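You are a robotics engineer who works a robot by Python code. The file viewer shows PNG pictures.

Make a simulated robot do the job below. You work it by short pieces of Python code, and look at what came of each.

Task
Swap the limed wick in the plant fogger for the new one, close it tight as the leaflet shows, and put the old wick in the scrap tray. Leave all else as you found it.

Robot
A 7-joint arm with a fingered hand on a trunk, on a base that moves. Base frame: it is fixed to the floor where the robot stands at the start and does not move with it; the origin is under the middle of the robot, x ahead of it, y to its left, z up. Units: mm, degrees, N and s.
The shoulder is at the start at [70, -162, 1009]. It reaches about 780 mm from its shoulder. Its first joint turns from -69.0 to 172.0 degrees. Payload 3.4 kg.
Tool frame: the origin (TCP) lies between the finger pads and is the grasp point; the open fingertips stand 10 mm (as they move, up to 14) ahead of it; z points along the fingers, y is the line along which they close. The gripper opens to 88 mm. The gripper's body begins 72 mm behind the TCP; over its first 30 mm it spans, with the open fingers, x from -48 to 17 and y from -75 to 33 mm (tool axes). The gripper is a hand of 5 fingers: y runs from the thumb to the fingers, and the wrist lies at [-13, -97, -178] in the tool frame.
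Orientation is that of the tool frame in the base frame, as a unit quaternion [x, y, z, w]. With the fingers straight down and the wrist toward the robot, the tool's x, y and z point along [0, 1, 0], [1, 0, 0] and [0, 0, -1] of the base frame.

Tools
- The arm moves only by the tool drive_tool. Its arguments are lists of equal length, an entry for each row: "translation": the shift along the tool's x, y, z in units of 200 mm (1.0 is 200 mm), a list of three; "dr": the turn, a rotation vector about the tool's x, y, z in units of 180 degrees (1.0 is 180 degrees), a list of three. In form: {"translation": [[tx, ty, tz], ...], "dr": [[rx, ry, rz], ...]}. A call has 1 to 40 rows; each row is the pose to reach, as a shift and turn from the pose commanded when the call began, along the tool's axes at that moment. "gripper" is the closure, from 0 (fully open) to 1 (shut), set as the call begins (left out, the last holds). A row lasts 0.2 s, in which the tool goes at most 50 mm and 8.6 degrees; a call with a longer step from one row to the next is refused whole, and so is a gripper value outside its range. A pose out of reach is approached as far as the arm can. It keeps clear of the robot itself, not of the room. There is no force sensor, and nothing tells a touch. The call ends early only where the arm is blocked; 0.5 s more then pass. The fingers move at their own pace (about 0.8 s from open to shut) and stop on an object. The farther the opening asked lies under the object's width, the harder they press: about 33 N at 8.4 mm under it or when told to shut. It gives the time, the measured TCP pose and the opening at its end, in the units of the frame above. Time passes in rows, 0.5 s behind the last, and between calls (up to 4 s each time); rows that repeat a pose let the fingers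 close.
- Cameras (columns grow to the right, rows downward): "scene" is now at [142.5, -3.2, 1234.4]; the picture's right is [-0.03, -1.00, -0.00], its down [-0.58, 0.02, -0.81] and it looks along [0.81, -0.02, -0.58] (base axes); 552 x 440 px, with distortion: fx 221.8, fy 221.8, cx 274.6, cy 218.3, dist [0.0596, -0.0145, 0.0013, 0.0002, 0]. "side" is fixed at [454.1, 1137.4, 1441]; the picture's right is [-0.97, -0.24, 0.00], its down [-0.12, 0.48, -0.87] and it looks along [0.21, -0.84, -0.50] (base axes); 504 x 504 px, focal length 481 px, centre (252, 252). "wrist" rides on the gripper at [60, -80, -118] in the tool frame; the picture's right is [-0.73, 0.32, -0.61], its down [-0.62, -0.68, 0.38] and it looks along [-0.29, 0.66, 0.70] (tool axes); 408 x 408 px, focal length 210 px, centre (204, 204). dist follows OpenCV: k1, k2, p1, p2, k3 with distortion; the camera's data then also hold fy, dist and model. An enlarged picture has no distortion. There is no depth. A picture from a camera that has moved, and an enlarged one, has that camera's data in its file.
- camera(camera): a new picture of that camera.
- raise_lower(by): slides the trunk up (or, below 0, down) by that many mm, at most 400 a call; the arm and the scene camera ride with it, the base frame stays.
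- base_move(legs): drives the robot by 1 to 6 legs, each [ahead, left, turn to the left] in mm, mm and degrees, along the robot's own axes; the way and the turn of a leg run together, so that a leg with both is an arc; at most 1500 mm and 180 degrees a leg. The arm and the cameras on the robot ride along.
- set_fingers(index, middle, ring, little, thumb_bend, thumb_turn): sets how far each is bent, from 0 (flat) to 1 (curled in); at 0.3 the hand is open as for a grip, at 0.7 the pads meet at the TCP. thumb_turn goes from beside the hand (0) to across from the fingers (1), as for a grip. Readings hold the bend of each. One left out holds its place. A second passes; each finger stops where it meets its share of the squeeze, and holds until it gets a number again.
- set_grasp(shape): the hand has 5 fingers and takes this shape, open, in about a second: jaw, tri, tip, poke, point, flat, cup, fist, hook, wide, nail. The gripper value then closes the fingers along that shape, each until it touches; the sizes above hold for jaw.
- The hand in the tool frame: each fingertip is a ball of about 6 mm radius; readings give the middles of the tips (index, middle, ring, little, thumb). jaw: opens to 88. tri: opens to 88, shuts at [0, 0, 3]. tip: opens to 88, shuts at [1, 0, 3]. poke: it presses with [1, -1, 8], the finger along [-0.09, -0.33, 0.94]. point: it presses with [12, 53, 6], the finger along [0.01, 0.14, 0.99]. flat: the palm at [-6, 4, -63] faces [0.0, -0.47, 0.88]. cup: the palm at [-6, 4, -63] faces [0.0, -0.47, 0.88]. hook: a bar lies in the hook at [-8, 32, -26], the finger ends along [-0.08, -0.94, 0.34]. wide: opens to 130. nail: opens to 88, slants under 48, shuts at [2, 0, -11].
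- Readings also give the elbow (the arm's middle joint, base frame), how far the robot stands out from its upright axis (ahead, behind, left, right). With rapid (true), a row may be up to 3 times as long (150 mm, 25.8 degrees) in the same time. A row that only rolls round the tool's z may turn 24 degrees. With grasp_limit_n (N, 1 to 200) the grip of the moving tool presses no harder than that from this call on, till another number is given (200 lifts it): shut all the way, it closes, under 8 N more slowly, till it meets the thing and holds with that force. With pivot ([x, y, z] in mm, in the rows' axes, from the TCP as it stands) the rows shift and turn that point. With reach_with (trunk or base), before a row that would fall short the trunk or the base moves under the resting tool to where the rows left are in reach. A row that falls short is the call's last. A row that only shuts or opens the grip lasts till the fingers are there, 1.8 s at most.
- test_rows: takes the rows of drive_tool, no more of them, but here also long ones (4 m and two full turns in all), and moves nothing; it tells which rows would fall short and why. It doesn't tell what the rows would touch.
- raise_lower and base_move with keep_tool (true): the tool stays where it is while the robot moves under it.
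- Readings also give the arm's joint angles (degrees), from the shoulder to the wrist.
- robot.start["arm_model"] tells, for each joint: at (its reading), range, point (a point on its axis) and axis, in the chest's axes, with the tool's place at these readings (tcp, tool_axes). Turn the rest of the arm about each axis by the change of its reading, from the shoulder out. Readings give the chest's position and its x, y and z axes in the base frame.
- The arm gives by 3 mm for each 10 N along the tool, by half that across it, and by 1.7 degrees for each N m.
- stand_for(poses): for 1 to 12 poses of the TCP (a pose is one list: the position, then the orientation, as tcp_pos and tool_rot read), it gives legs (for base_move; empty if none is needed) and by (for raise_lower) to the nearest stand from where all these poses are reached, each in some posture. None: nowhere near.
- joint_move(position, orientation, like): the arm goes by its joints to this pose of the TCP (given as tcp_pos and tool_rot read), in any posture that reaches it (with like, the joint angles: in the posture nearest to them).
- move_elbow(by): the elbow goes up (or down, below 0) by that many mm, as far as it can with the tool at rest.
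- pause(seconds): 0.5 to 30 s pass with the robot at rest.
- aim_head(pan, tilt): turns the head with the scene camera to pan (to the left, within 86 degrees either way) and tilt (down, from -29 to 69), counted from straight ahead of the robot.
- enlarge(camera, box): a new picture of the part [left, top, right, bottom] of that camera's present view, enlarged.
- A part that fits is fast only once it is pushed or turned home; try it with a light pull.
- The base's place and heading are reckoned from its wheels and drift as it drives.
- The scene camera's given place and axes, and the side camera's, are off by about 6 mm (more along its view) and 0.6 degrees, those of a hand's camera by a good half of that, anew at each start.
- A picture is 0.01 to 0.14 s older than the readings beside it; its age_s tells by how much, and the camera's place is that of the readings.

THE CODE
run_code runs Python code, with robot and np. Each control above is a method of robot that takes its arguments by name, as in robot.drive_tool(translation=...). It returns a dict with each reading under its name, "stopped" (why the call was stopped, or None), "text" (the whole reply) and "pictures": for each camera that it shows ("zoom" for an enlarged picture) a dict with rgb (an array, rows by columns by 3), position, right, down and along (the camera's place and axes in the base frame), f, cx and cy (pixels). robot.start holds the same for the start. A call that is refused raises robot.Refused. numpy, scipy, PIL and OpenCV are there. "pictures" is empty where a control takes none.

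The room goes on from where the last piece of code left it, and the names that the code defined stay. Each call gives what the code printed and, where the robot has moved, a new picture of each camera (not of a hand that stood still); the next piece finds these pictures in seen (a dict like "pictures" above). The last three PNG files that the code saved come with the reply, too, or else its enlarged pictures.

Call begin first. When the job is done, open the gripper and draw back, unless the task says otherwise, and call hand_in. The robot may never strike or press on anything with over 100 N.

Request:
begin()

```text
The code runs in /workdir/runs/start0.
time_s: 0.0
tcp_pos: [295.8, 154.3, 1147.8]
tool_rot: [0.706, 0.708, 0.0, -0.001]
width: 87.5
shape: jaw
bend: [0.3, 0.3, 0.3, 0.3, 0.3, 0.97]
fingertips: [[5.5, 48.7, 1.6], [-8.4, 49.9, 3.1], [-23.0, 49.9, -0.4], [-36.4, 47.4, -16.2], [1.0, -50.2, 0.4]]
joint angles: [168.4, -4.0, -102.7, 85.7, -46.9, 80.8, -98.8]
elbow: [138.2, -113.6, 1304.9]
trunk travel left (down, up): [-495.0, 445.0]
robot x, y, heading: [1.2, -1.2, -0.1]
stands out: [360.0, 261.0, 261.0, 261.0]
chest position: [0.6, -0.6, 1007.6]
chest axes: [[1.0, 0.0, 0.0], [0.0, 1.0, 0.0004], [0.0, -0.0004, 1.0]]
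head pan, tilt: [-1.7, 35.4]
at 0 s; pictures: scene, wrist, side
```

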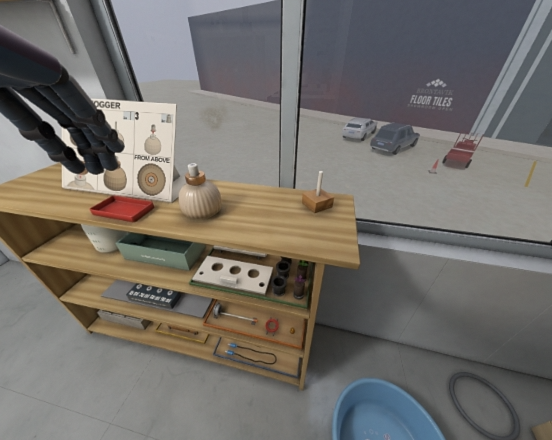

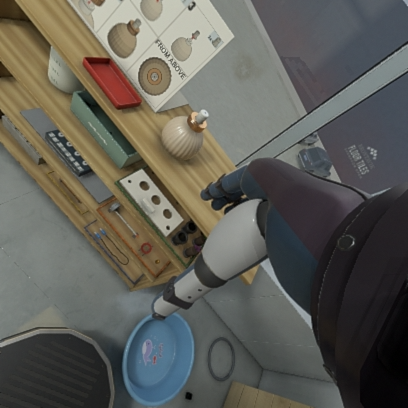

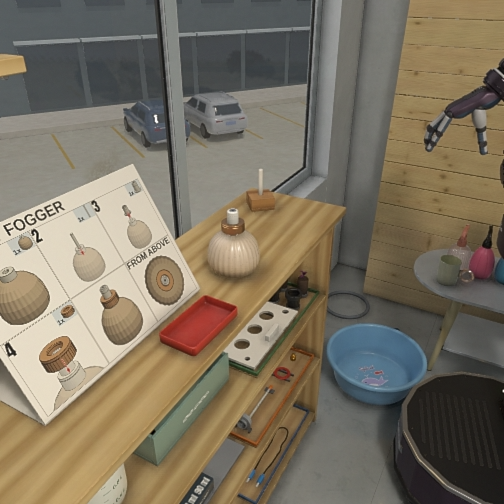

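```python
from PIL import Image
def save(p,name):
    Image.fromarray(np.asarray(p['rgb']).astype(np.uint8)).save(name)
print(robot.start.keys())
print(robot.start['arm_model'])
r=robot.enlarge(camera='side',box=[0,160,210,430]); save(r['pictures']['zoom'],'a.png'); print(r['text'], r['pictures']['zoom']['rgb'].shape)
r=robot.enlarge(camera='side',box=[185,160,305,290]); save(r['pictures']['zoom'],'b.png')
r=robot.enlarge(camera='scene',box=[60,90,240,230]); save(r['pictures']['zoom'],'c.png')
```

```text
dict_keys(['stopped', 'text', 'time_s', 'tcp_pos', 'tool_rot', 'width', 'shape', 'bend', 'fingertips', 'joint angles', 'elbow', 'trunk travel left (down, up)', 'robot x, y, heading', 'stands out', 'chest position', 'chest axes', 'head pan, tilt', 'pictures', 'arm_model'])
{'at': [168.43, -3.96, -102.66, 85.67, -46.93, 80.78, -98.79], 'range': [[-66.0, 170.0], [-23.0, 147.0], [-147.0, 147.0], [2.0, 144.0], [-164.0, 164.0], [-81.0, 81.0], [-172.0, 172.0]], 'point': [[70.0, -94.7, 0.0], [70.0, -161.3, 0.1], [88.6, -154.8, 90.6], [137.6, -112.1, 298.8], [160.9, -30.7, 323.8], [199.2, 142.5, 317.4], [232.3, 142.6, 273.5]], 'axis': [[0.0, -1.0, 0.0004], [0.9797, -0.0001, -0.2006], [0.2001, 0.0694, 0.9773], [-0.9589, 0.2188, 0.1808], [0.2158, 0.9758, -0.0363], [-0.7895, 0.1525, -0.5945], [0.6017, 0.0014, -0.7987]], 'slides': [False, False, False, False, False, False, False], 'tcp': [296.1, 155.4, 139.6], 'tool_axes': [[-0.0011, 1.0, 0.0009], [1.0, 0.0011, -0.0001], [-0.0001, 0.0009, -1.0]]}
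1.87 times; it has an f, cx and cy of its own (504, 504, 3)
at 0 s; pictures: a.png, b.png, c.png
```

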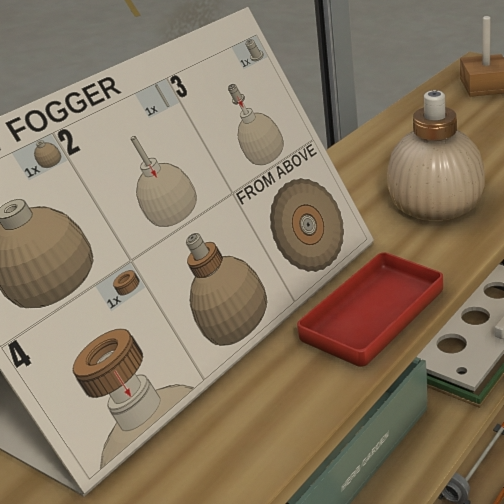

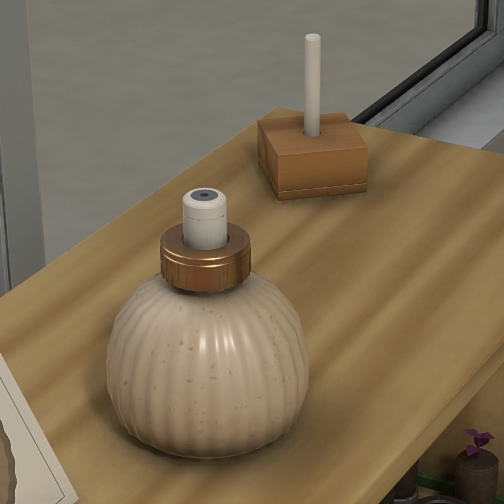

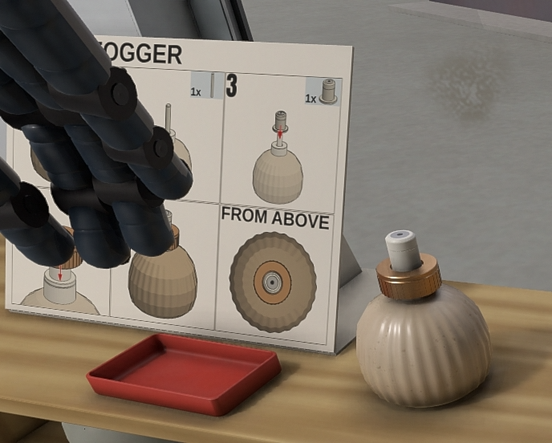

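```python
r=robot.enlarge(camera='side',box=[20,295,110,400]); save(r['pictures']['zoom'],'a.png')
r=robot.enlarge(camera='side',box=[60,175,160,290]); save(r['pictures']['zoom'],'b.png')
r=robot.enlarge(camera='side',box=[0,225,90,335]); save(r['pictures']['zoom'],'c.png')
```

```text
at 0 s; pictures: a.png, b.png, c.png
```

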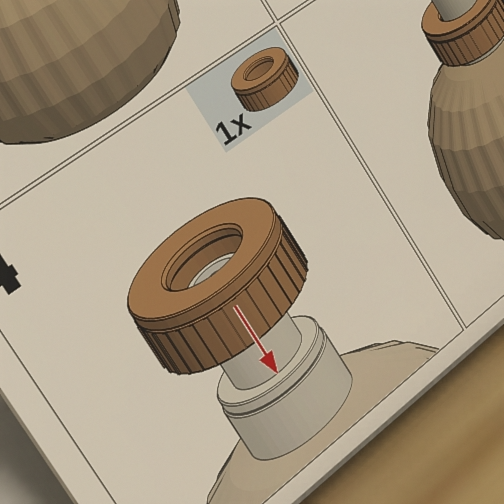

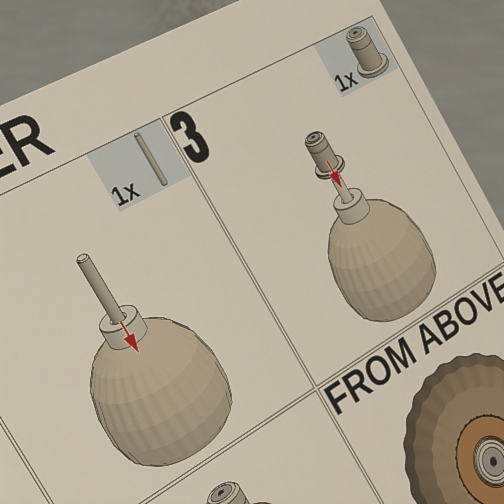

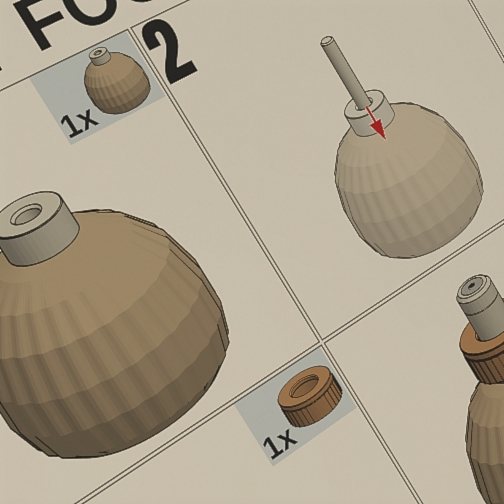

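```python
import cv2
from scipy.spatial.transform import Rotation as R
def ray(p,u,v):
    if 'dist' in p and p['dist'] is not None:
        K=np.array([[p['f'],0,p['cx']],[0,p.get('fy',p['f']),p['cy']],[0,0,1.]])
        x,y=cv2.undistortPoints(np.array([[[u,v]]],float),K,np.array(p['dist'],float))[0,0]
    else:
        x=(u-p['cx'])/p['f']; y=(v-p['cy'])/p['f']
    d=np.array(p['along'])+x*np.array(p['right'])+y*np.array(p['down'])
    return np.array(p['position'],float), d/np.linalg.norm(d)
def tri(*rs):
    A=np.zeros((3,3));b=np.zeros(3)
    for o,d in rs:
        M=np.eye(3)-np.outer(d,d);A+=M;b+=M@o
    X=np.linalg.solve(A,b)
    return X,[round(float(np.linalg.norm(np.cross(X-o,d))),1) for o,d in rs]
def onz(r,z):
    o,d=r; return o+d*(z-o[2])/d[2]
def proj(p,X):
    v=np.array(X,float)-np.array(p['position']); z=v@np.array(p['along'])
    x=v@np.array(p['right'])/z; y=v@np.array(p['down'])/z
    if 'dist' in p and p['dist'] is not None:
        k1,k2,p1,p2,k3=p['dist']; r2=x*x+y*y; s=1+k1*r2+k2*r2*r2+k3*r2**3
        x,y=x*s+2*p1*x*y+p2*(r2+2*x*x), y*s+p1*(r2+2*y*y)+2*p2*x*y
    return np.array([p['cx']+p['f']*x,p['cy']+p.get('fy',p['f'])*y])
np.set_printoptions(precision=1,suppress=True)
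P=robot.start['pictures']
for k in P: print(k,{a:b for a,b in P[k].items() if a!='rgb'})
sc,sd,wr=P['scene'],P['side'],P['wrist']
print('head top',tri(ray(sc,191,165.5),ray(sd,233.2,210.5),ray(wr,205,113)))
print('wick top',tri(ray(sc,321,171.5),ray(sd,261,169.5)))
print('corner front right',tri(ray(sc,359,264),ray(sd,347,206)))
print('tray',tri(ray(sc,122,208),ray(sd,199,322),ray(wr,112,82)))
print('leaf top right',tri(ray(sc,176,104),ray(sd,134,164),ray(wr,235,37)))
print('leaf bottom right',tri(ray(sc,169,202),ray(sd,199,290),ray(wr,157,112)))
```

```text
scene {'position': array([ 142.5,   -3.2, 1234.4]), 'right': array([-0., -1., -0.]), 'down': array([-0.6,  0. , -0.8]), 'along': array([ 0.8, -0. , -0.6]), 'f': 221.8, 'cx': 274.6, 'cy': 218.3, 'fy': 221.8, 'dist': array([ 0.1, -0. ,  0. ,  0. ,  0. ]), 'model': 'radial', 'age_s': 0.092}
wrist {'position': array([ 216.2,  215.2, 1266.4]), 'right': array([ 0.3, -0.7,  0.6]), 'down': array([-0.7, -0.6, -0.4]), 'along': array([ 0.7, -0.3, -0.7]), 'f': 210.0, 'cx': 204.0, 'cy': 204.0, 'age_s': 0.091}
side {'position': array([ 454.1, 1137.4, 1441. ]), 'right': array([-1. , -0.2,  0. ]), 'down': array([-0.1,  0.5, -0.9]), 'along': array([ 0.2, -0.8, -0.5]), 'f': 481.2, 'cx': 252.0, 'cy': 252.0, 'age_s': 0.106}
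head top (array([729.2, 206.6, 989.7]), [8.0, 2.2, 7.0])
wick top (array([ 753.4, -156.6,  958.3]), [7.3, 7.3])
corner front right (array([ 499.8, -210. ,  841.8]), [2.6, 2.6])
tray (array([733.6, 440.4, 854.7]), [6.9, 1.6, 7.5])
leaf top right (array([ 919.5,  275. , 1105.4]), [12.1, 3.2, 9.9])
leaf bottom right (array([779.1, 317.7, 846.1]), [8.9, 5.0, 8.6])
at 0 s; pictures: none, as the robot has not moved
```

```python
np.set_printoptions(precision=2,suppress=True)
for uv in [(359,264),(200,240),(0,206),(355,196),(280,186),(0,187)]:
    print(uv,onz(ray(sc,*uv),843))
for uv in [(347,206),(200,370),(90,500),(252,188)]:
    print('side',uv,onz(ray(sd,*uv),843))
for uv in [(304,388),(88,330),(355,385),(400,385),(334,420)]:
    print('floor',uv,onz(ray(sc,*uv),0))
r=robot.aim_head(pan=20,tilt=60); save(r['pictures']['scene'],'a.png')
r=robot.aim_head(pan=70,tilt=50); save(r['pictures']['scene'],'b.png')
r=robot.aim_head(pan=-70,tilt=50); save(r['pictures']['scene'],'c.png')
r=robot.aim_head(pan=15,tilt=35)
```

```text
(359, 264) [ 502.17 -211.24  843.  ]
(200, 240) [598.88 182.04 843.  ]
(0, 206) [786.6 837.7 843. ]
(355, 196) [ 819.04 -305.48  843.  ]
(280, 186) [904.54 -46.17 843.  ]
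(0, 187) [916.89 955.22 843.  ]
side (347, 206) [ 497.99 -202.31  843.  ]
side (200, 370) [693.81 553.98 843.  ]
side (90, 500) [753.93 816.14 843.  ]
side (252, 188) [ 806.43 -268.72  843.  ]
floor (304, 388) [ 539.76 -148.44    0.  ]
floor (88, 330) [ 852.03 1001.82    0.  ]
floor (355, 385) [ 546.78 -383.97    0.  ]
floor (400, 385) [ 544.92 -588.95    0.  ]
floor (334, 420) [ 430.96 -257.14   -0.  ]
Traceback (most recent call last):
  File "code4", line 9, in <module>
    r=robot.aim_head(pan=20,tilt=60); save(r['pictures']['scene'],'a.png')
                                           ~~~~~~~~~~~~~^^^^^^^^^
KeyError: 'scene'
at 1 s; pictures: scene, wrist, side
```

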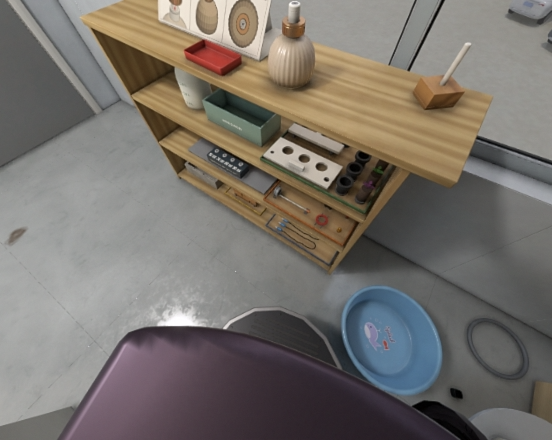

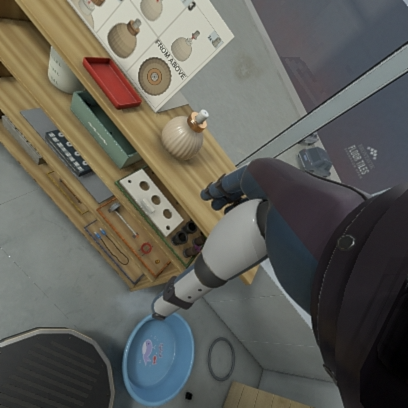

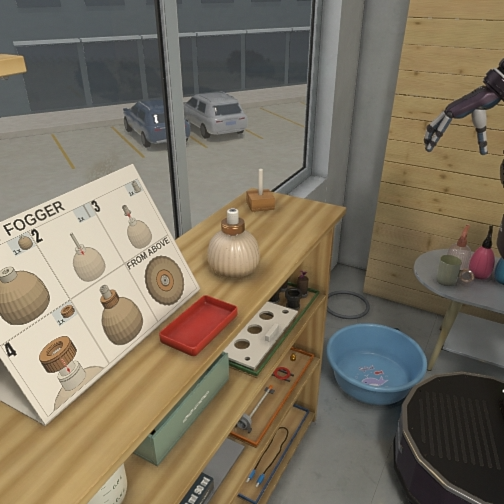

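```python
def cam(c): return robot.camera(camera=c)['pictures'][c]
def zoom(c,box): return robot.enlarge(camera=c,box=[float(b) for b in box])['pictures']['zoom']
robot.aim_head(pan=75,tilt=50); save(cam('scene'),'a.png')
robot.aim_head(pan=-70,tilt=50); save(cam('scene'),'b.png')
r=robot.aim_head(pan=15,tilt=35); print(r['text'])
```

```text
time_s: 7.6
tcp_pos: [295.8, 154.3, 1147.8]
tool_rot: [0.706, 0.708, 0.0, -0.001]
width: 87.5
shape: jaw
bend: [0.3, 0.3, 0.3, 0.3, 0.3, 0.97]
fingertips: [[5.5, 48.7, 1.6], [-8.4, 49.9, 3.1], [-23.0, 49.9, -0.4], [-36.4, 47.4, -16.2], [1.0, -50.2, 0.4]]
joint angles: [168.4, -4.0, -102.7, 85.7, -46.9, 80.8, -98.8]
elbow: [138.2, -113.6, 1304.9]
trunk travel left (down, up): [-495.0, 445.0]
robot x, y, heading: [1.2, -1.2, -0.1]
stands out: [360.0, 261.0, 261.0, 261.0]
chest position: [0.5, -0.6, 1007.6]
chest axes: [[1.0, 0.0, 0.0], [0.0, 1.0, 0.0004], [0.0, -0.0004, 1.0]]
head pan, tilt: [14.9, 35.0]
at 8 s; pictures: scene, wrist, side, a.png, b.png
```

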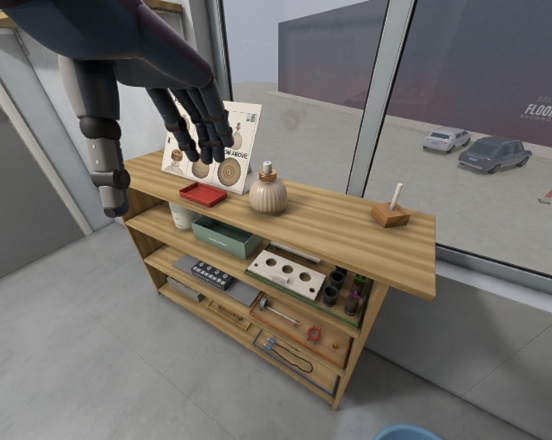

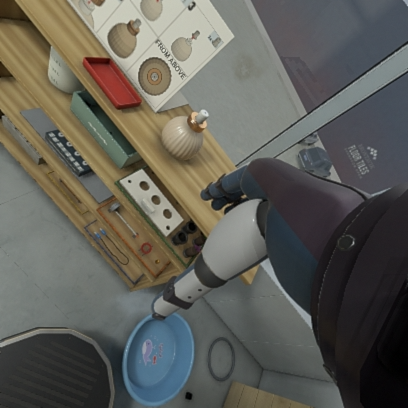

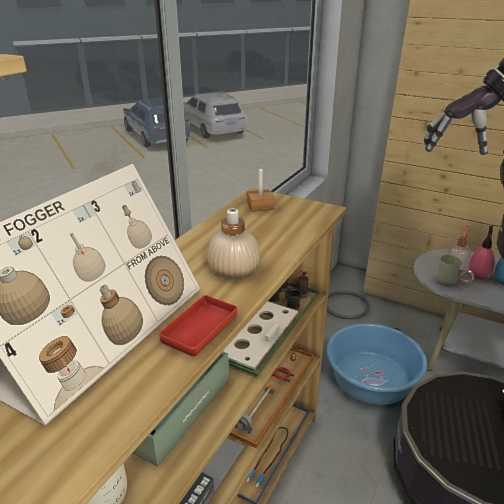

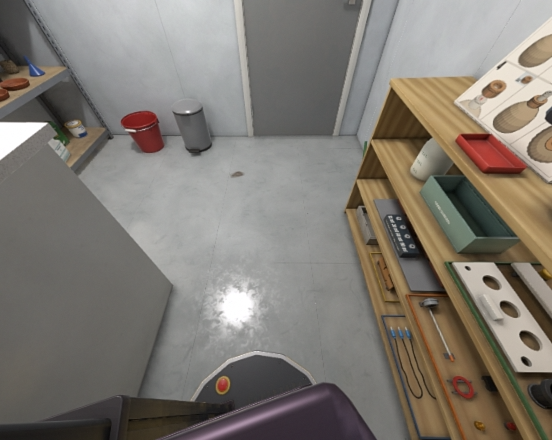

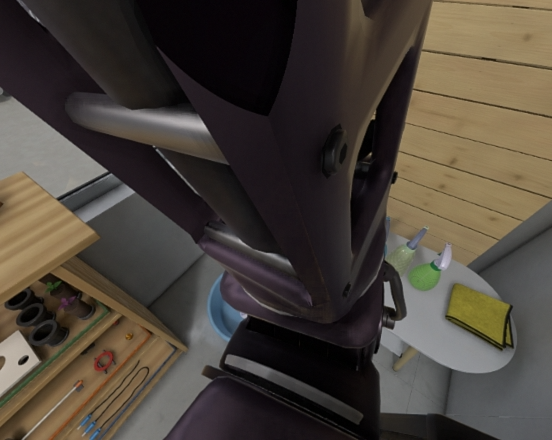

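```python
from scipy.optimize import least_squares
AM=robot.start['arm_model']
q0=np.array(AM['at']); RNG=np.array(AM['range']); PT=np.array(AM['point']); AX=np.array(AM['axis']); AX/=np.linalg.norm(AX,axis=1)[:,None]
T0=np.array(AM['tcp']); R0=np.array(AM['tool_axes']).T
def rot(a,t):
    K=np.array([[0,-a[2],a[1]],[a[2],0,-a[0]],[-a[1],a[0],0]]); return np.eye(3)+np.sin(t)*K+(1-np.cos(t))*K@K
def fk(q,full=False):
    Rm=np.eye(3);t=np.zeros(3);pts=[]
    for i in range(7):
        pts.append(Rm@PT[i]+t)
        Ri=rot(AX[i],np.radians(q[i]-q0[i])); t=t+Rm@(PT[i]-Ri@PT[i]); Rm=Rm@Ri
    if full: return Rm@T0+t,Rm@R0,pts
    return Rm@T0+t,Rm@R0
RD=np.array([[0,1,0],[1,0,0],[0,0,-1.]]).T
def Rz(a): return R.from_euler('z',a,degrees=True).as_matrix()
def down(yaw): return Rz(yaw)@RD
MID=RNG.mean(1);HALF=(RNG[:,1]-RNG[:,0])/2
def ik(p,Rt,qi,w=0.5):
    def f(q):
        a,b=fk(q); return np.r_[a-p,R.from_matrix(b@Rt.T).as_rotvec()*300,w*((q-MID)/HALF)**3]
    s=least_squares(f,np.clip(qi,RNG[:,0]+1,RNG[:,1]-1),bounds=(RNG[:,0],RNG[:,1]),max_nfev=60)
    return s.x,np.linalg.norm(s.fun[:6])
import time;t=time.time()
def tochest(p,Rt,bx,by,h,cz):
    return Rz(-h)@(np.array(p)-[bx,by,cz]),Rz(-h)@Rt
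for (bx,by,h,cz) in [(260,250,0,1250),(260,250,0,1400),(280,330,-14,1300)]:
    print(bx,by,h,cz)
    for sgn in (1,-1):
        q=np.array([40,30,0,80,0,0,0.])
        for yaw in range(0,sgn*181,sgn*30):
            q,e=ik(*tochest([729,207,950],down(yaw),bx,by,h,cz),q)
            print('  ',yaw,round(e,1),q.round(0),(Rz(h)@fk(q,True)[2][3]+[bx,by,cz]).round(0))
print(time.time()-t)
```

```text
260 250 0 1250
   0 0.0 [  88.   31. -114.  119.   37.  -74.  104.] [ 608.  -47. 1228.]
   30 0.0 [  81.   41. -104.  117.   40.  -54.   64.] [ 577.  -93. 1202.]
   60 0.0 [ 75.  44. -95. 108.  69. -42.   9.] [ 564. -105. 1186.]
   90 0.0 [ 74.  40. -90.  95. 102. -51. -45.] [ 575.  -87. 1178.]
   120 0.0 [  81.   31. -100.   79.  123.  -66.  -83.] [ 606.  -45. 1200.]
   150 0.0 [  88.   18. -115.   66.  136.  -79. -115.] [ 631.   17. 1228.]
   180 5.6 [ 100.    0. -147.   61.  158.  -81. -152.] [ 639.  103. 1279.]
   0 0.0 [  88.   31. -114.  119.   37.  -74.  104.] [ 608.  -47. 1228.]
   -30 0.0 [ 106.    9. -136.  112.   59.  -72.  144.] [ 632.   59. 1313.]
   -60 0.0 [ 108.   -2. -140.  100.   85.  -72.  158.] [ 630.  116. 1325.]
   -90 0.0 [ 107.   -7. -143.   85.  110.  -76.  166.] [ 628.  145. 1317.]
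   -120 11.6 [ 104.   -8. -147.   70.  131.  -81.  172.] [ 631.  148. 1299.]
   -150 85.3 [  99.    1. -147.   60.  145.  -81.  172.] [ 639.  101. 1276.]
   -180 158.5 [  92.    9. -147.   51.  160.  -81.  172.] [ 638.   54. 1238.]
260 250 0 1400
   0 0.0 [ 11.   9. -32.  98.  -7. -71.  35.] [ 410.   57. 1102.]
   30 0.0 [ 22.  26. -48.  96.  23. -57.  18.] [ 456.  -27. 1141.]
   60 0.0 [ 39.  34. -67.  87.  59. -43. -16.] [ 509.  -60. 1195.]
   90 0.0 [ 50.  30. -79.  73.  94. -49. -64.] [ 551.  -42. 1225.]
   120 0.0 [  60.   20.  -92.   54.  115.  -65. -101.] [ 590.    9. 1250.]
   150 0.0 [  66.    4. -112.   30.  129.  -81. -134.] [ 609.   91. 1264.]
   180 14.1 [  73.   -5. -147.   32.  151.  -81. -159.] [ 617.  133. 1290.]
   0 0.0 [ 11.   9. -32.  98.  -7. -71.  35.] [ 410.   57. 1102.]
   -30 0.0 [  6. -13. -17.  91. -37. -75.  47.] [ 389.  166. 1105.]
   -60 12.2 [ 11. -23.  -9.  79. -56. -81.  73.] [ 412.  213. 1128.]
   -90 49.6 [ 54. -23.  30.   2. -77. -81. 128.] [ 579.  196. 1249.]
   -120 40.6 [  62.  -23.  135.   14. -164.  -81.  145.] [ 579.  191. 1246.]
   -150 23.3 [  70.  -23.  147.   27. -158.  -81.  164.] [ 596.  195. 1280.]
   -180 31.3 [  75.  -23.  140.   40. -132.  -81.  172.] [ 606.  193. 1304.]
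280 330 -14 1300
   0 0.0 [ 56.  31. -85. 112.  24. -75.  71.] [ 502.  -33. 1148.]
   30 0.0 [ 62.  37. -89. 108.  42. -51.  38.] [ 496.  -58. 1177.]
   60 0.0 [ 62.  36. -84.  97.  76. -46. -17.] [ 499.  -55. 1176.]
   90 0.0 [ 68.  30. -90.  82. 106. -56. -64.] [ 532.  -32. 1196.]
   120 0.0 [  77.   19. -104.   66.  125.  -70.  -99.] [ 574.   13. 1225.]
   150 0.0 [  85.    4. -127.   51.  143.  -81. -133.] [ 607.   83. 1257.]
   180 12.5 [  92.   -7. -147.   54.  151.  -81. -159.] [ 618.  136. 1287.]
   0 0.0 [ 56.  31. -85. 112.  24. -75.  71.] [ 502.  -33. 1148.]
   -30 0.0 [  92.   11. -130.  108.   44.  -74.  133.] [ 598.   45. 1294.]
   -60 0.0 [  98.   -3. -137.   98.   70.  -74.  154.] [ 616.  115. 1321.]
   -90 0.0 [  98.  -10. -140.   83.   96.  -76.  164.] [ 619.  152. 1319.]
   -120 0.0 [  95.  -13. -144.   66.  118.  -81.  172.] [ 619.  168. 1302.]
   -150 53.7 [  92.   -9. -147.   54.  137.  -81.  172.] [ 619.  143. 1287.]
   -180 123.8 [  86.   -1. -147.   44.  153.  -81.  172.] [ 611.  100. 1256.]
3.4646060466766357
at 8 s; pictures: none, as the robot has not moved
```

```python
r=robot.raise_lower(by=260); print(r['stopped'],r['tcp_pos'])
r=robot.base_move(legs=[[120,130,0],[135,120,0]]); print(r['text'])
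r=robot.aim_head(pan=-5,tilt=50)
```

```text
None [296.8, 154.2, 1408.1]
time_s: 14.3
tcp_pos: [553.9, 410.4, 1408.0]
tool_rot: [0.704, 0.71, 0.001, -0.002]
width: 87.5
shape: jaw
bend: [0.3, 0.3, 0.3, 0.3, 0.3, 0.97]
fingertips: [[5.5, 48.7, 1.6], [-8.4, 49.9, 3.1], [-23.0, 49.9, -0.4], [-36.4, 47.4, -16.2], [1.0, -50.2, 0.4]]
joint angles: [168.5, -4.0, -102.7, 85.3, -46.8, 81.0, -99.0]
elbow: [397.2, 142.5, 1562.2]
trunk travel left (down, up): [-753.0, 187.0]
robot x, y, heading: [260.4, 252.8, 0.4]
stands out: [361.0, 261.0, 261.0, 261.0]
chest position: [258.4, 251.9, 1265.7]
chest axes: [[1.0, 0.0068, -0.0007], [-0.0068, 1.0, -0.0003], [0.0007, 0.0003, 1.0]]
head pan, tilt: [14.9, 35.0]
at 16 s; pictures: scene, wrist, side
```

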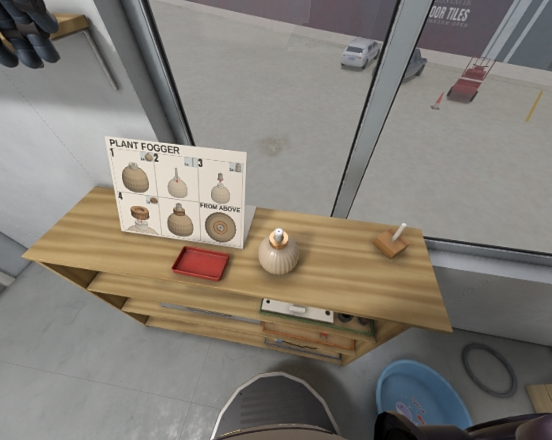

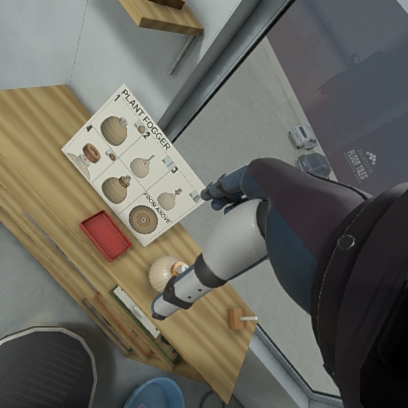

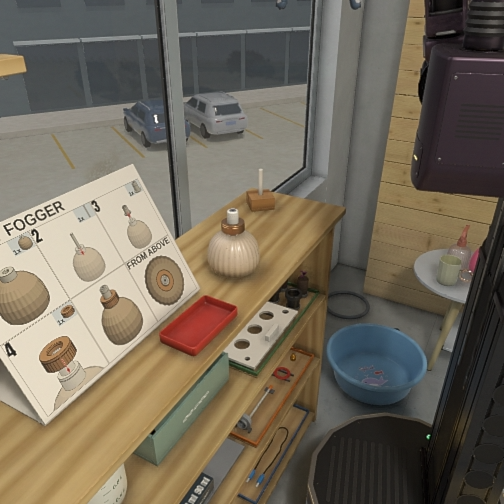

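```python
save(zoom('scene',[100,130,255,255]),'a.png')
save(zoom('scene',[235,215,327,289]),'b.png')
def quat(Rm): return R.from_matrix(Rm).as_quat().tolist()
def chest(r):
    return np.array(r['chest position']),np.array(r['chest axes']).T
S=r
c,Rc=chest(r)
q,e=ik(Rc.T@(np.array([620,100,1200])-c),Rc.T@down(45),np.array([80,40,-100,110,50,-50,40.]));print(q,e)
r=robot.joint_move(position=[620,100,1200],orientation=quat(down(45)),like=q.tolist());print(r['text'])
```

```text
[118.74  74.34 -93.46 137.26 100.09 -65.82  21.89] 0.0017407308995139228
time_s: 19.0
tcp_pos: [619.4, 98.8, 1198.3]
tool_rot: [0.382, 0.924, 0.0, -0.002]
width: 87.9
shape: jaw
bend: [0.3, 0.3, 0.3, 0.3, 0.3, 0.97]
fingertips: [[5.5, 48.7, 1.6], [-8.4, 49.9, 3.1], [-23.0, 49.9, -0.4], [-36.4, 47.4, -16.2], [1.0, -50.2, 0.4]]
joint angles: [116.9, 74.0, -90.9, 136.8, 100.5, -66.9, 21.9]
elbow: [432.7, -196.7, 1316.8]
trunk travel left (down, up): [-753.0, 187.0]
robot x, y, heading: [260.5, 252.9, 0.4]
stands out: [429.0, 261.0, 261.0, 515.0]
chest position: [257.9, 250.2, 1263.5]
chest axes: [[1.0, 0.0067, -0.0003], [-0.0067, 1.0, 0.002], [0.0003, -0.002, 1.0]]
head pan, tilt: [-5.0, 50.1]
at 19 s; pictures: scene, wrist, side, a.png, b.png
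```

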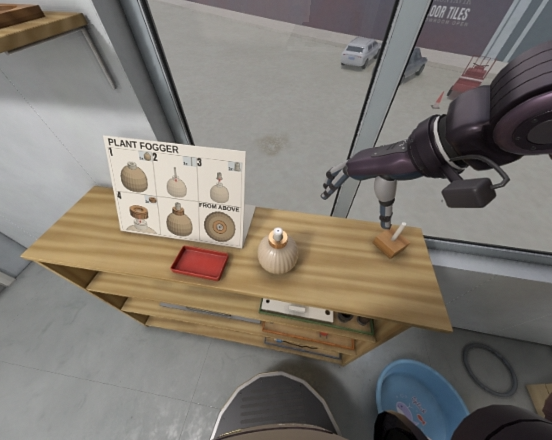

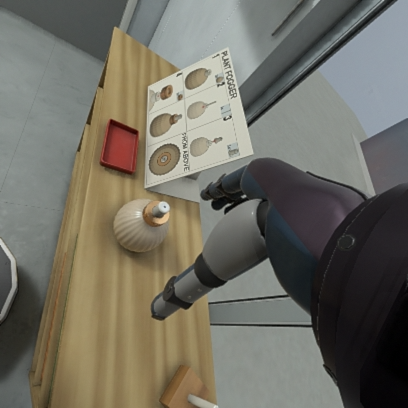

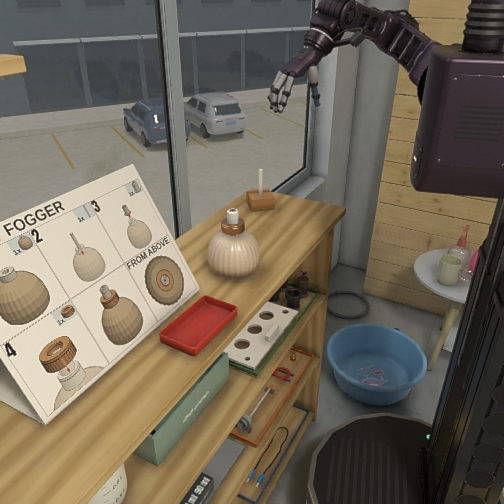

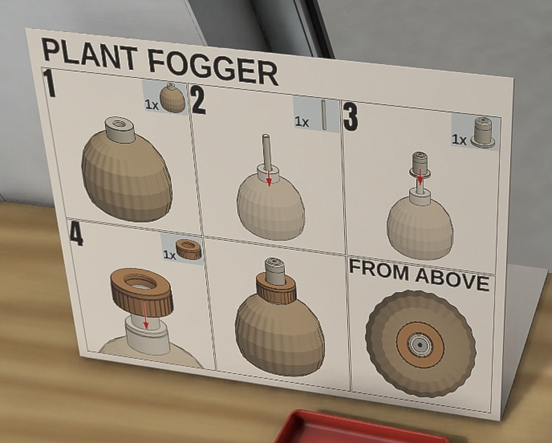

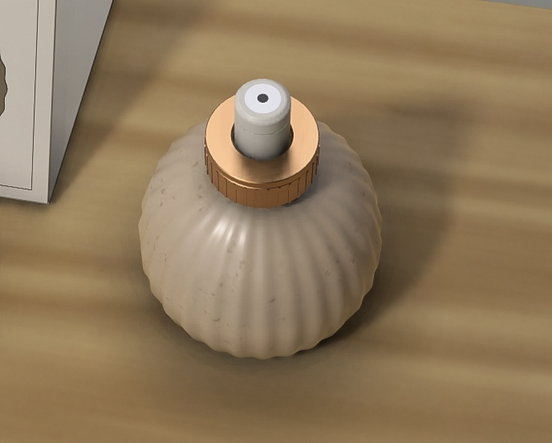

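```python
ST={'r':r}
def upd(r):
    ST['r']=r; return r
def pose():
    r=ST['r']; return np.array(r['tcp_pos'],float),R.from_quat(r['tool_rot']).as_matrix()
def yawof(Rm=None):
    if Rm is None: Rm=pose()[1]
    return np.degrees(np.arctan2(Rm[1,1],Rm[0,1]))
def brief(r=None):
    r=r or ST['r']; p,Rm=pose()
    print('tcp',p,'yaw %.1f'%yawof(Rm),'zaxis',np.round(Rm[:,2],3).tolist(),'w',r['width'],'q',r['joint angles'],'stop',r['stopped'])
def rows_to(dp,rv,step,astep,hold=0):
    n=max(1,int(np.ceil(max(np.linalg.norm(dp)/step,np.degrees(np.linalg.norm(rv))/astep))))
    tr=[(dp*k/n/200).tolist() for k in range(1,n+1)]; dr=[(rv*k/n/np.pi).tolist() for k in range(1,n+1)]
    return tr+[tr[-1]]*hold,dr+[dr[-1]]*hold
def goto(p=None,Rt=None,step=25,astep=6,hold=1,**kw):
    p0,R0_=pose()
    if p is None: p=p0
    if Rt is None: Rt=R0_
    dp=R0_.T@(np.array(p,float)-p0); rv=R.from_matrix(R0_.T@Rt).as_rotvec()
    tr,dr=rows_to(dp,rv,step,astep,hold)
    assert len(tr)<=40,len(tr)
    r=upd(robot.drive_tool(translation=tr,dr=dr,**kw))
    if r['stopped']: print('STOPPED',r['stopped'])
    return r
def rel(d=(0,0,0),roll=0,step=10,astep=6,hold=1,**kw):
    # d in base axes; roll = yaw change about tool axis (ccw from above positive)
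    p0,R0_=pose()
    tr,dr=rows_to(R0_.T@np.array(d,float),np.array([0,0,-np.radians(roll)]),step,astep,hold)
    r=upd(robot.drive_tool(translation=tr,dr=dr,**kw))
    if r['stopped']: print('STOPPED',r['stopped'])
    return r
def zoomat(c,X,half,p=None):
    p=p or cam(c); u,v=proj(p,X); h,w=p['rgb'].shape[:2]
    hy=half*h/w
    u=np.clip(u,half,w-half); v=np.clip(v,hy,h-hy)
    return zoom(c,[u-half,v-hy,u+half,v+hy])
def mosaic(ps,name,cols=3):
    ims=[np.asarray(p['rgb'] if isinstance(p,dict) else p).astype(np.uint8) for p in ps]
    H=max(i.shape[0] for i in ims);W=max(i.shape[1] for i in ims)
    rows=(len(ims)+cols-1)//cols; M=np.zeros((rows*H,min(cols,len(ims))*W,3),np.uint8)
    for k,i in enumerate(ims): M[(k//cols)*H:(k//cols)*H+i.shape[0],(k%cols)*W:(k%cols)*W+i.shape[1]]=i
    Image.fromarray(M).save(name)
H0,_=tri(ray(seen['wrist'],161,210),ray(seen['scene'],278,231),ray(seen['side'],233.5,210.5));print(H0,_)
CAL=[]
for p,yaw in [([690,170,1100],45),([729,207,1050],45),([729,207,1050],0),([729,207,1050],90),([729,207,1050],125),([700,120,1040],90)]:
    goto(p,down(yaw)); brief()
    upd(robot.pause(seconds=0.5))
    z=zoomat('wrist',H0,45); CAL.append((pose(),z))
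mosaic([c[1] for c in CAL],'a.png')
```

```text
[732.06 204.7  987.39] [8.0, 9.9, 2.1]
tcp [ 690.6  171.2 1101.8] yaw 45.2 zaxis [0.002, -0.001, -1.0] w 87.9 q [100.0, 55.5, -98.3, 128.7, 73.9, -54.6, 35.0] stop None
tcp [ 729.   206.7 1050. ] yaw 44.7 zaxis [0.001, 0.002, -1.0] w 87.9 q [91.9, 45.6, -99.9, 118.4, 65.0, -50.5, 38.0] stop None
tcp [ 729.5  207.7 1050.9] yaw -0.0 zaxis [-0.003, -0.003, -1.0] w 87.9 q [88.1, 34.8, -101.2, 122.5, 44.7, -82.0, 94.7] stop None
tcp [ 730.6  205.9 1049.1] yaw 89.9 zaxis [0.0, 0.006, -1.0] w 87.9 q [89.6, 40.9, -103.9, 97.9, 114.1, -46.5, -45.6] stop None
tcp [ 727.1  207.9 1049. ] yaw 125.0 zaxis [0.004, -0.001, -1.0] w 87.9 q [84.1, 31.4, -96.0, 80.9, 123.6, -73.0, -83.6] stop None
tcp [ 699.4  120.3 1040.9] yaw 90.0 zaxis [-0.002, 0.0, -1.0] w 87.9 q [86.1, 56.1, -101.1, 104.0, 114.5, -51.2, -54.8] stop None
at 34 s; pictures: scene, wrist, side, a.png
```

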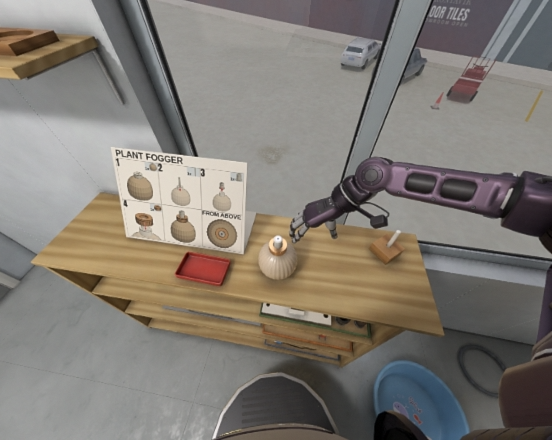

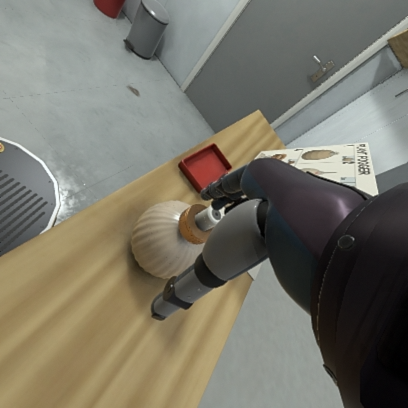

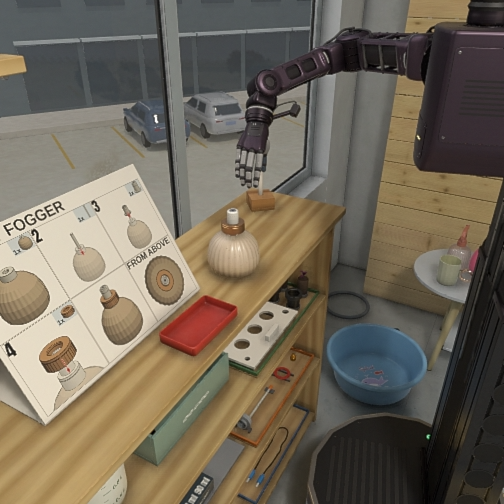

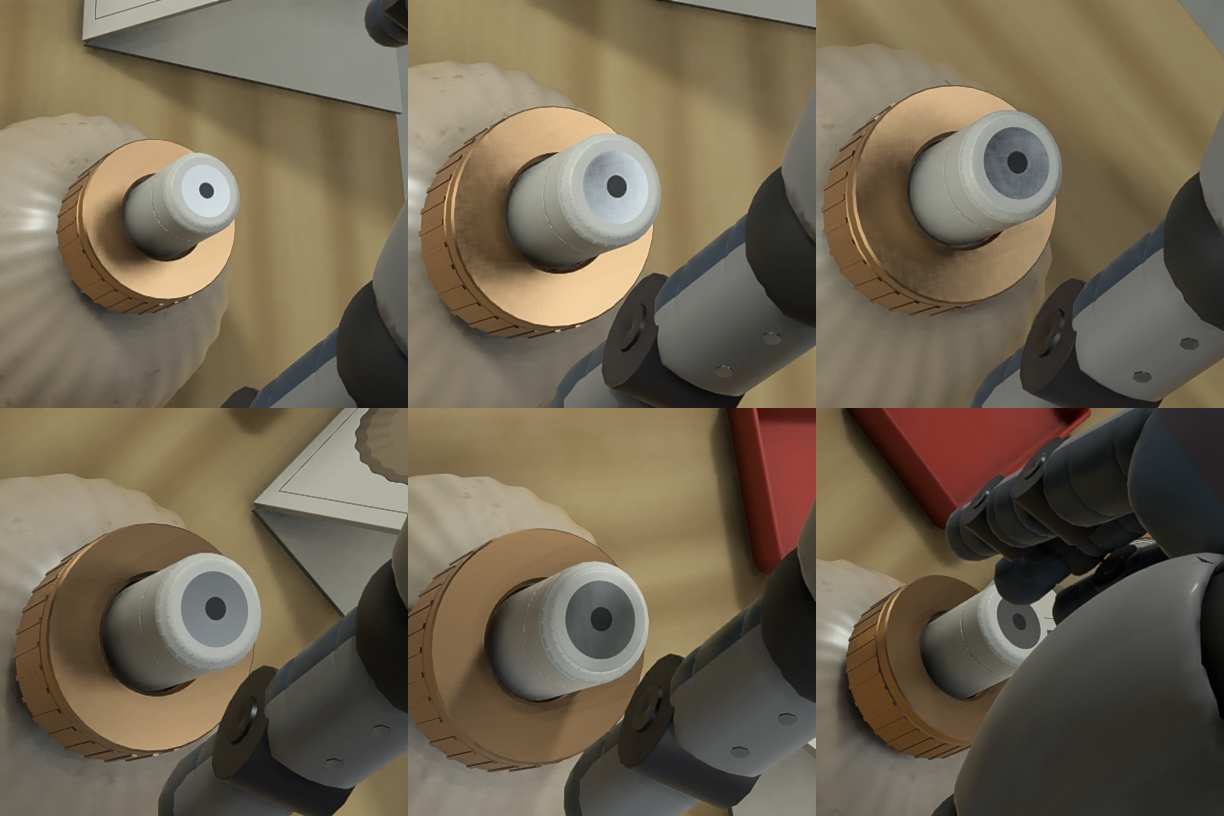

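```python
from scipy import ndimage as ndi
def dot(z,guess,rad=14):
    g=np.asarray(z['rgb']).astype(float).mean(2); g=ndi.gaussian_filter(g,1)
    u,v=guess
    for it in range(3):
        yy,xx=np.mgrid[:g.shape[0],:g.shape[1]]; m=(xx-u)**2+(yy-v)**2<rad**2
        lo=np.percentile(g[m],5); hi=np.percentile(g[m],85); mm=m&(g<(lo+hi)/2)
        u,v=xx[mm].mean(),yy[mm].mean()
    return u,v
G=[(206.5,190.5),(209,186.5),(201.5,162),(215.5,200.5),(193,211),(203.5,213.5)]
OBS=[]
for (ps,z),g in zip(CAL,G):
    d=dot(z,g,15); print(g,np.round(d,1)); OBS.append((ps,z,d))
X,e=tri(*[ray(z,*d) for ps,z,d in OBS]);print(X,e)
CAL2=[]
for p,yaw in [([729,207,1010],90),([729,207,1010],45),([729,207,1010],10),([750,190,1030],10),([740,250,1040],60),([729,207,1150],60),([680,207,1020],30)]:
    goto(p,down(yaw)); brief()
    upd(robot.pause(seconds=0.5))
    z=zoomat('wrist',X,45); CAL2.append((pose(),z))
mosaic([c[1] for c in CAL2],'a.png',4)
```

```text
(206.5, 190.5) [206.1 190. ]
(209, 186.5) [208.2 186. ]
(201.5, 162) [200.8 162. ]
(215.5, 200.5) [215.2 199.9]
(193, 211) [193.2 210.9]
(203.5, 213.5) [203.  213.1]
[736.29 208.06 982.71] [1.6, 0.6, 4.8, 1.1, 4.8, 1.3]
tcp [ 730.3  207.3 1010.7] yaw 90.1 zaxis [-0.002, -0.002, -1.0] w 87.9 q [83.6, 39.7, -102.7, 94.9, 111.0, -45.0, -47.7] stop None
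tcp [ 729.1  209.5 1009.5] yaw 44.7 zaxis [0.003, 0.003, -1.0] w 87.9 q [86.1, 43.3, -107.5, 114.9, 52.6, -42.7, 43.8] stop None
tcp [ 728.2  205.  1009.4] yaw 10.0 zaxis [0.001, 0.004, -1.0] w 87.9 q [80.5, 38.3, -100.7, 121.2, 37.2, -72.9, 84.4] stop None
tcp [ 749.9  190.3 1030.5] yaw 10.1 zaxis [-0.002, -0.006, -1.0] w 87.9 q [83.5, 40.1, -99.1, 118.1, 42.5, -70.6, 78.7] stop None
tcp [ 740.2  250.8 1040.9] yaw 60.0 zaxis [0.0, 0.0, -1.0] w 87.9 q [89.3, 36.6, -104.6, 107.0, 74.1, -39.9, 17.6] stop None
tcp [ 729.7  206.3 1149.4] yaw 60.2 zaxis [0.001, 0.004, -1.0] w 87.9 q [101.4, 46.1, -98.6, 113.1, 92.1, -49.7, 8.2] stop None
tcp [ 680.6  206.7 1019.1] yaw 29.8 zaxis [0.004, 0.002, -1.0] w 87.9 q [82.0, 44.7, -104.1, 130.1, 37.0, -62.3, 70.5] stop None
at 50 s; pictures: scene, wrist, side, a.png
```

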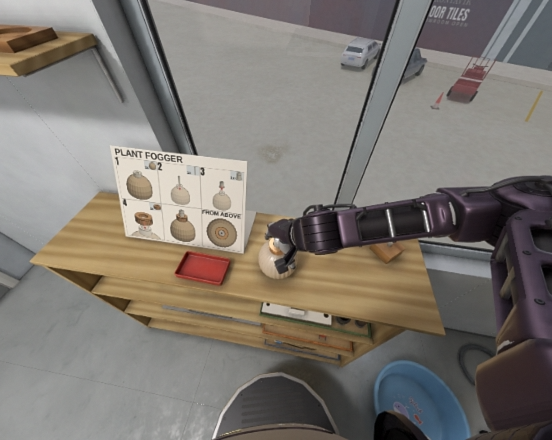

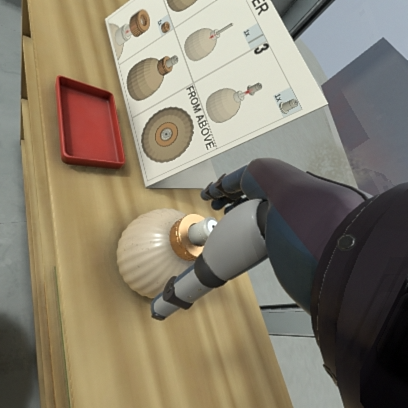

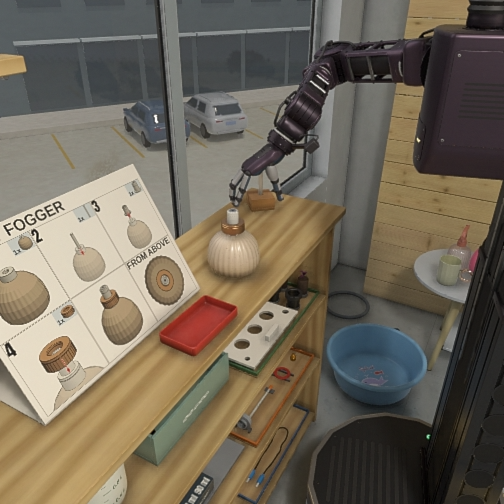

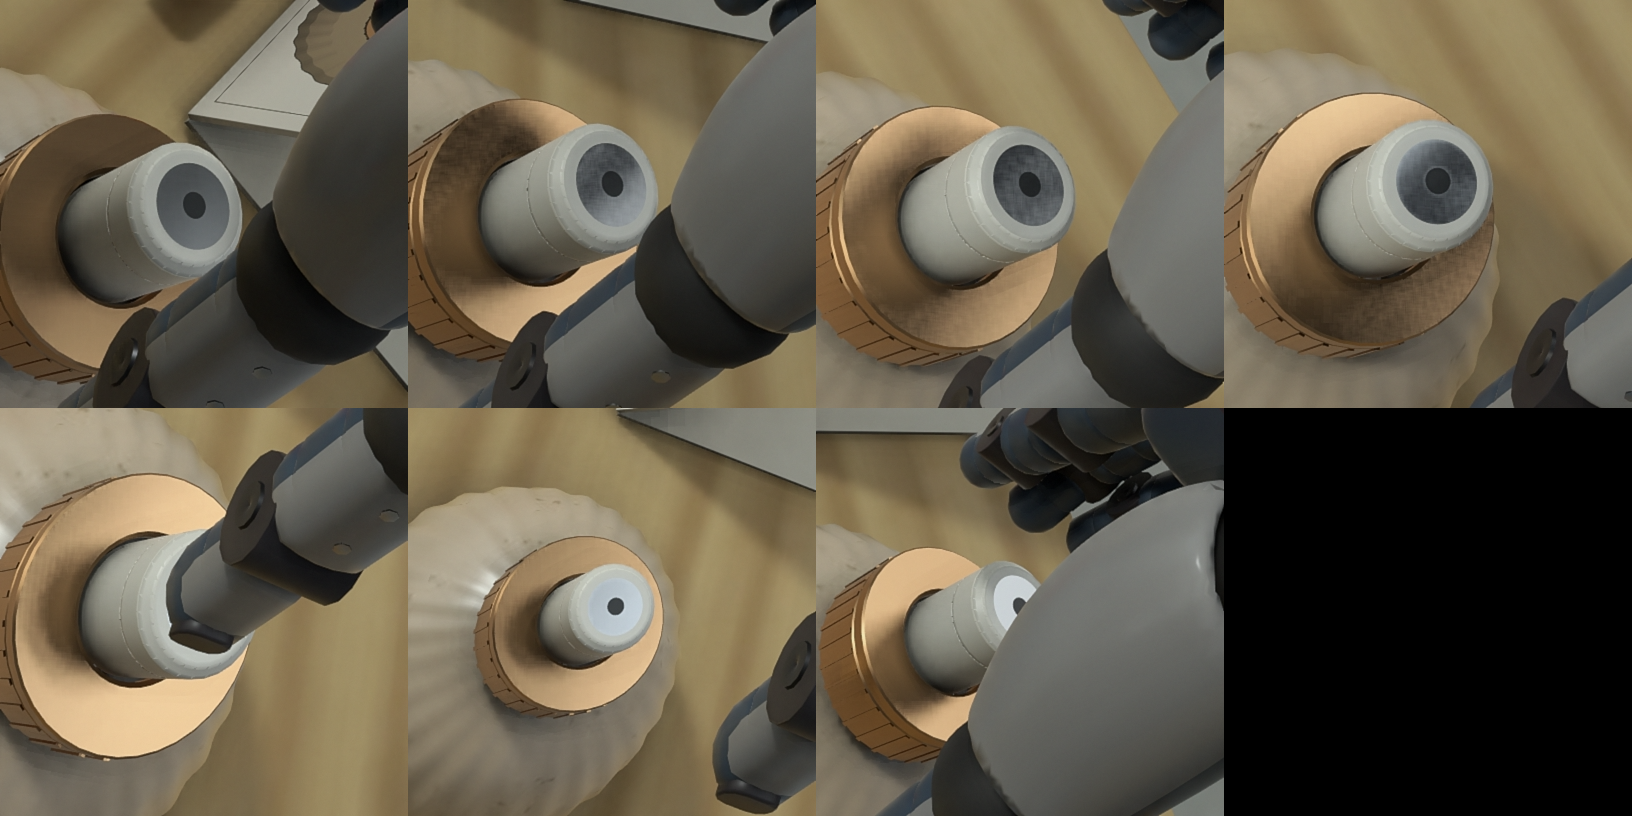

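```python
G2={0:(194,205),1:(204.5,184),2:(213,184),3:(213,180.5),5:(207.5,198)}
for k,g in G2.items():
    ps,z=CAL2[k]; d=dot(z,g,17 if k!=5 else 13); print(g,np.round(d,1)); OBS.append((ps,z,d))
# camera in tool frame as reported
for ps,z,d in OBS:
    p,Rm=ps; print(Rm.T@(z['position']-p), np.round(Rm.T@z['along'],4).tolist(), z['f'],z['cx'],z['cy'])
def corr(z,ps,par):
    p,Rm=ps; dR=Rm@R.from_rotvec(np.radians(par[3:6])).as_matrix()@Rm.T
    o=dict(z); o['position']=np.array(z['position'])+Rm@par[:3]
    for k in ('right','down','along'): o[k]=dR@np.array(z[k])
    return o
def res(x):
    out=[]
    for ps,z,d in OBS:
        c=corr(z,ps,x[3:]); dist=np.linalg.norm(x[:3]-c['position'])
        out+=list((proj(c,x[:3])-d)*dist/c['f']/0.5)
    return np.r_[out,x[3:6]/3.5,x[6:9]/0.4]
s=least_squares(res,np.r_[X,np.zeros(6)]);print(s.x); print((s.fun[:-6]*0.5).reshape(-1,2))
print(np.sqrt(np.diag(np.linalg.inv(s.jac.T@s.jac))))
WP=s.x[3:].copy(); HT=s.x[:3].copy()
```

```text
(194, 205) [193.7 204.5]
(204.5, 184) [203.7 182.3]
(213, 184) [213.4 183.9]
(213, 180.5) [213.6 180.7]
(207.5, 198) [207.3 197.9]
[  60.99  -80.47 -118.57] [-0.2894, 0.6575, 0.6956] 952.2 381.3 61.7
[  60.22  -81.12 -118.  ] [-0.2911, 0.6564, 0.696] 952.2 382.2 -52.1
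[  59.59  -79.67 -119.04] [-0.2924, 0.6565, 0.6953] 952.2 392.1 -46.7
[  60.78  -78.96 -120.22] [-0.2901, 0.6579, 0.695] 952.2 400.3 -67.5
[  60.86  -80.43 -118.35] [-0.2868, 0.6582, 0.6961] 952.2 398.0 -79.3
[  59.    -81.58 -119.18] [-0.2918, 0.656, 0.6961] 952.2 146.4 167.3
[  59.9   -80.22 -118.72] [-0.2909, 0.6573, 0.6952] 952.2 281.1 -17.7
[  61.06  -80.81 -119.88] [-0.2878, 0.6577, 0.696] 952.2 271.5 -14.1
[  59.82  -79.9  -118.75] [-0.2891, 0.6596, 0.6939] 952.2 300.1 30.4
[  60.99  -79.83 -118.91] [-0.2893, 0.6581, 0.695] 952.2 475.5 -27.2
[  60.62  -79.21 -117.66] [-0.2894, 0.6583, 0.6949] 952.2 546.7 -122.9
[738.57 204.89 980.4   -3.7   -4.4    0.2   -0.03  -0.03  -0.3 ]
[[ 1.03  0.2 ]
 [ 0.55 -1.6 ]
 [-0.58 -0.3 ]
 [-1.34  0.33]
 [ 0.84  0.59]
 [-0.56 -0.71]
 [ 0.25 -0.9 ]
 [ 0.45  2.2 ]
 [-0.56 -0.04]
 [ 0.33  0.11]
 [-0.36  0.17]]
[0.25 0.27 3.64 0.84 0.81 3.49 0.16 0.18 0.23]
at 50 s; pictures: none, as the robot has not moved
```

```python
def tiltR(yaw,rv): return down(yaw)@R.from_rotvec(np.radians(rv)).as_matrix()
CAL3=[]
for yaw,rv,dist in [(60,[25,0,0],60),(60,[-25,0,0],60),(60,[0,25,0],70),(60,[0,-22,0],70),(30,[-30,0,0],60),(90,[15,15,0],60)]:
    Rt=tiltR(yaw,rv); p=HT-Rt[:,2]*dist
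    goto(p,Rt,hold=3); brief()
    upd(robot.pause(seconds=1.0)); brief()
    z=zoomat('wrist',HT,45); CAL3.append((pose(),z))
mosaic([c[1] for c in CAL3],'a.png',3)
```

```text
tcp [ 752.   226.7 1034.6] yaw 60.1 zaxis [-0.207, -0.369, -0.906] w 87.9 q [94.8, 23.8, -107.1, 90.2, 93.0, -63.1, 5.8] stop None
tcp [ 752.2  226.9 1034.5] yaw 60.1 zaxis [-0.207, -0.369, -0.906] w 87.9 q [94.8, 23.8, -107.1, 90.2, 92.9, -63.1, 5.9] stop None
tcp [ 724.4  182.5 1034.9] yaw 59.7 zaxis [0.21, 0.364, -0.907] w 87.9 q [78.0, 59.8, -102.6, 115.6, 76.4, -10.4, -2.5] stop None
tcp [ 724.2  182.4 1034.8] yaw 59.7 zaxis [0.207, 0.363, -0.908] w 87.9 q [78.0, 59.8, -102.6, 115.6, 76.4, -10.5, -2.4] stop None
tcp [ 764.   191.8 1044.9] yaw 59.7 zaxis [-0.363, 0.212, -0.907] w 87.9 q [83.7, 40.4, -97.1, 81.9, 125.9, -52.3, -26.2] stop None
tcp [ 764.4  192.  1044.7] yaw 59.8 zaxis [-0.361, 0.213, -0.908] w 87.9 q [83.7, 40.4, -97.1, 82.0, 125.8, -52.2, -26.1] stop None
tcp [ 715.4  217.9 1044.4] yaw 60.4 zaxis [0.326, -0.182, -0.928] w 87.9 q [95.0, 39.9, -112.5, 127.3, 38.1, -53.2, 41.3] stop None
tcp [ 715.5  217.9 1044.5] yaw 60.4 zaxis [0.325, -0.184, -0.928] w 87.9 q [95.0, 39.9, -112.6, 127.2, 38.2, -53.2, 41.3] stop None
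tcp [ 712.2  189.6 1032.3] yaw 29.6 zaxis [0.431, 0.246, -0.868] w 87.9 q [61.8, 57.2, -94.6, 133.2, -8.2, -49.7, 82.4] stop None
tcp [ 712.1  189.5 1032.4] yaw 29.6 zaxis [0.431, 0.246, -0.868] w 87.9 q [61.8, 57.2, -94.6, 133.2, -8.2, -49.7, 82.4] stop None
tcp [ 754.4  220.4 1037.2] yaw 92.1 zaxis [-0.255, -0.258, -0.932] w 87.9 q [93.2, 21.7, -110.4, 71.8, 126.0, -66.8, -46.2] stop None
tcp [ 754.3  220.3 1037.2] yaw 92.1 zaxis [-0.255, -0.258, -0.932] w 87.9 q [93.2, 21.7, -110.4, 71.9, 126.0, -66.8, -46.2] stop None
at 71 s; pictures: scene, wrist, side, a.png
```

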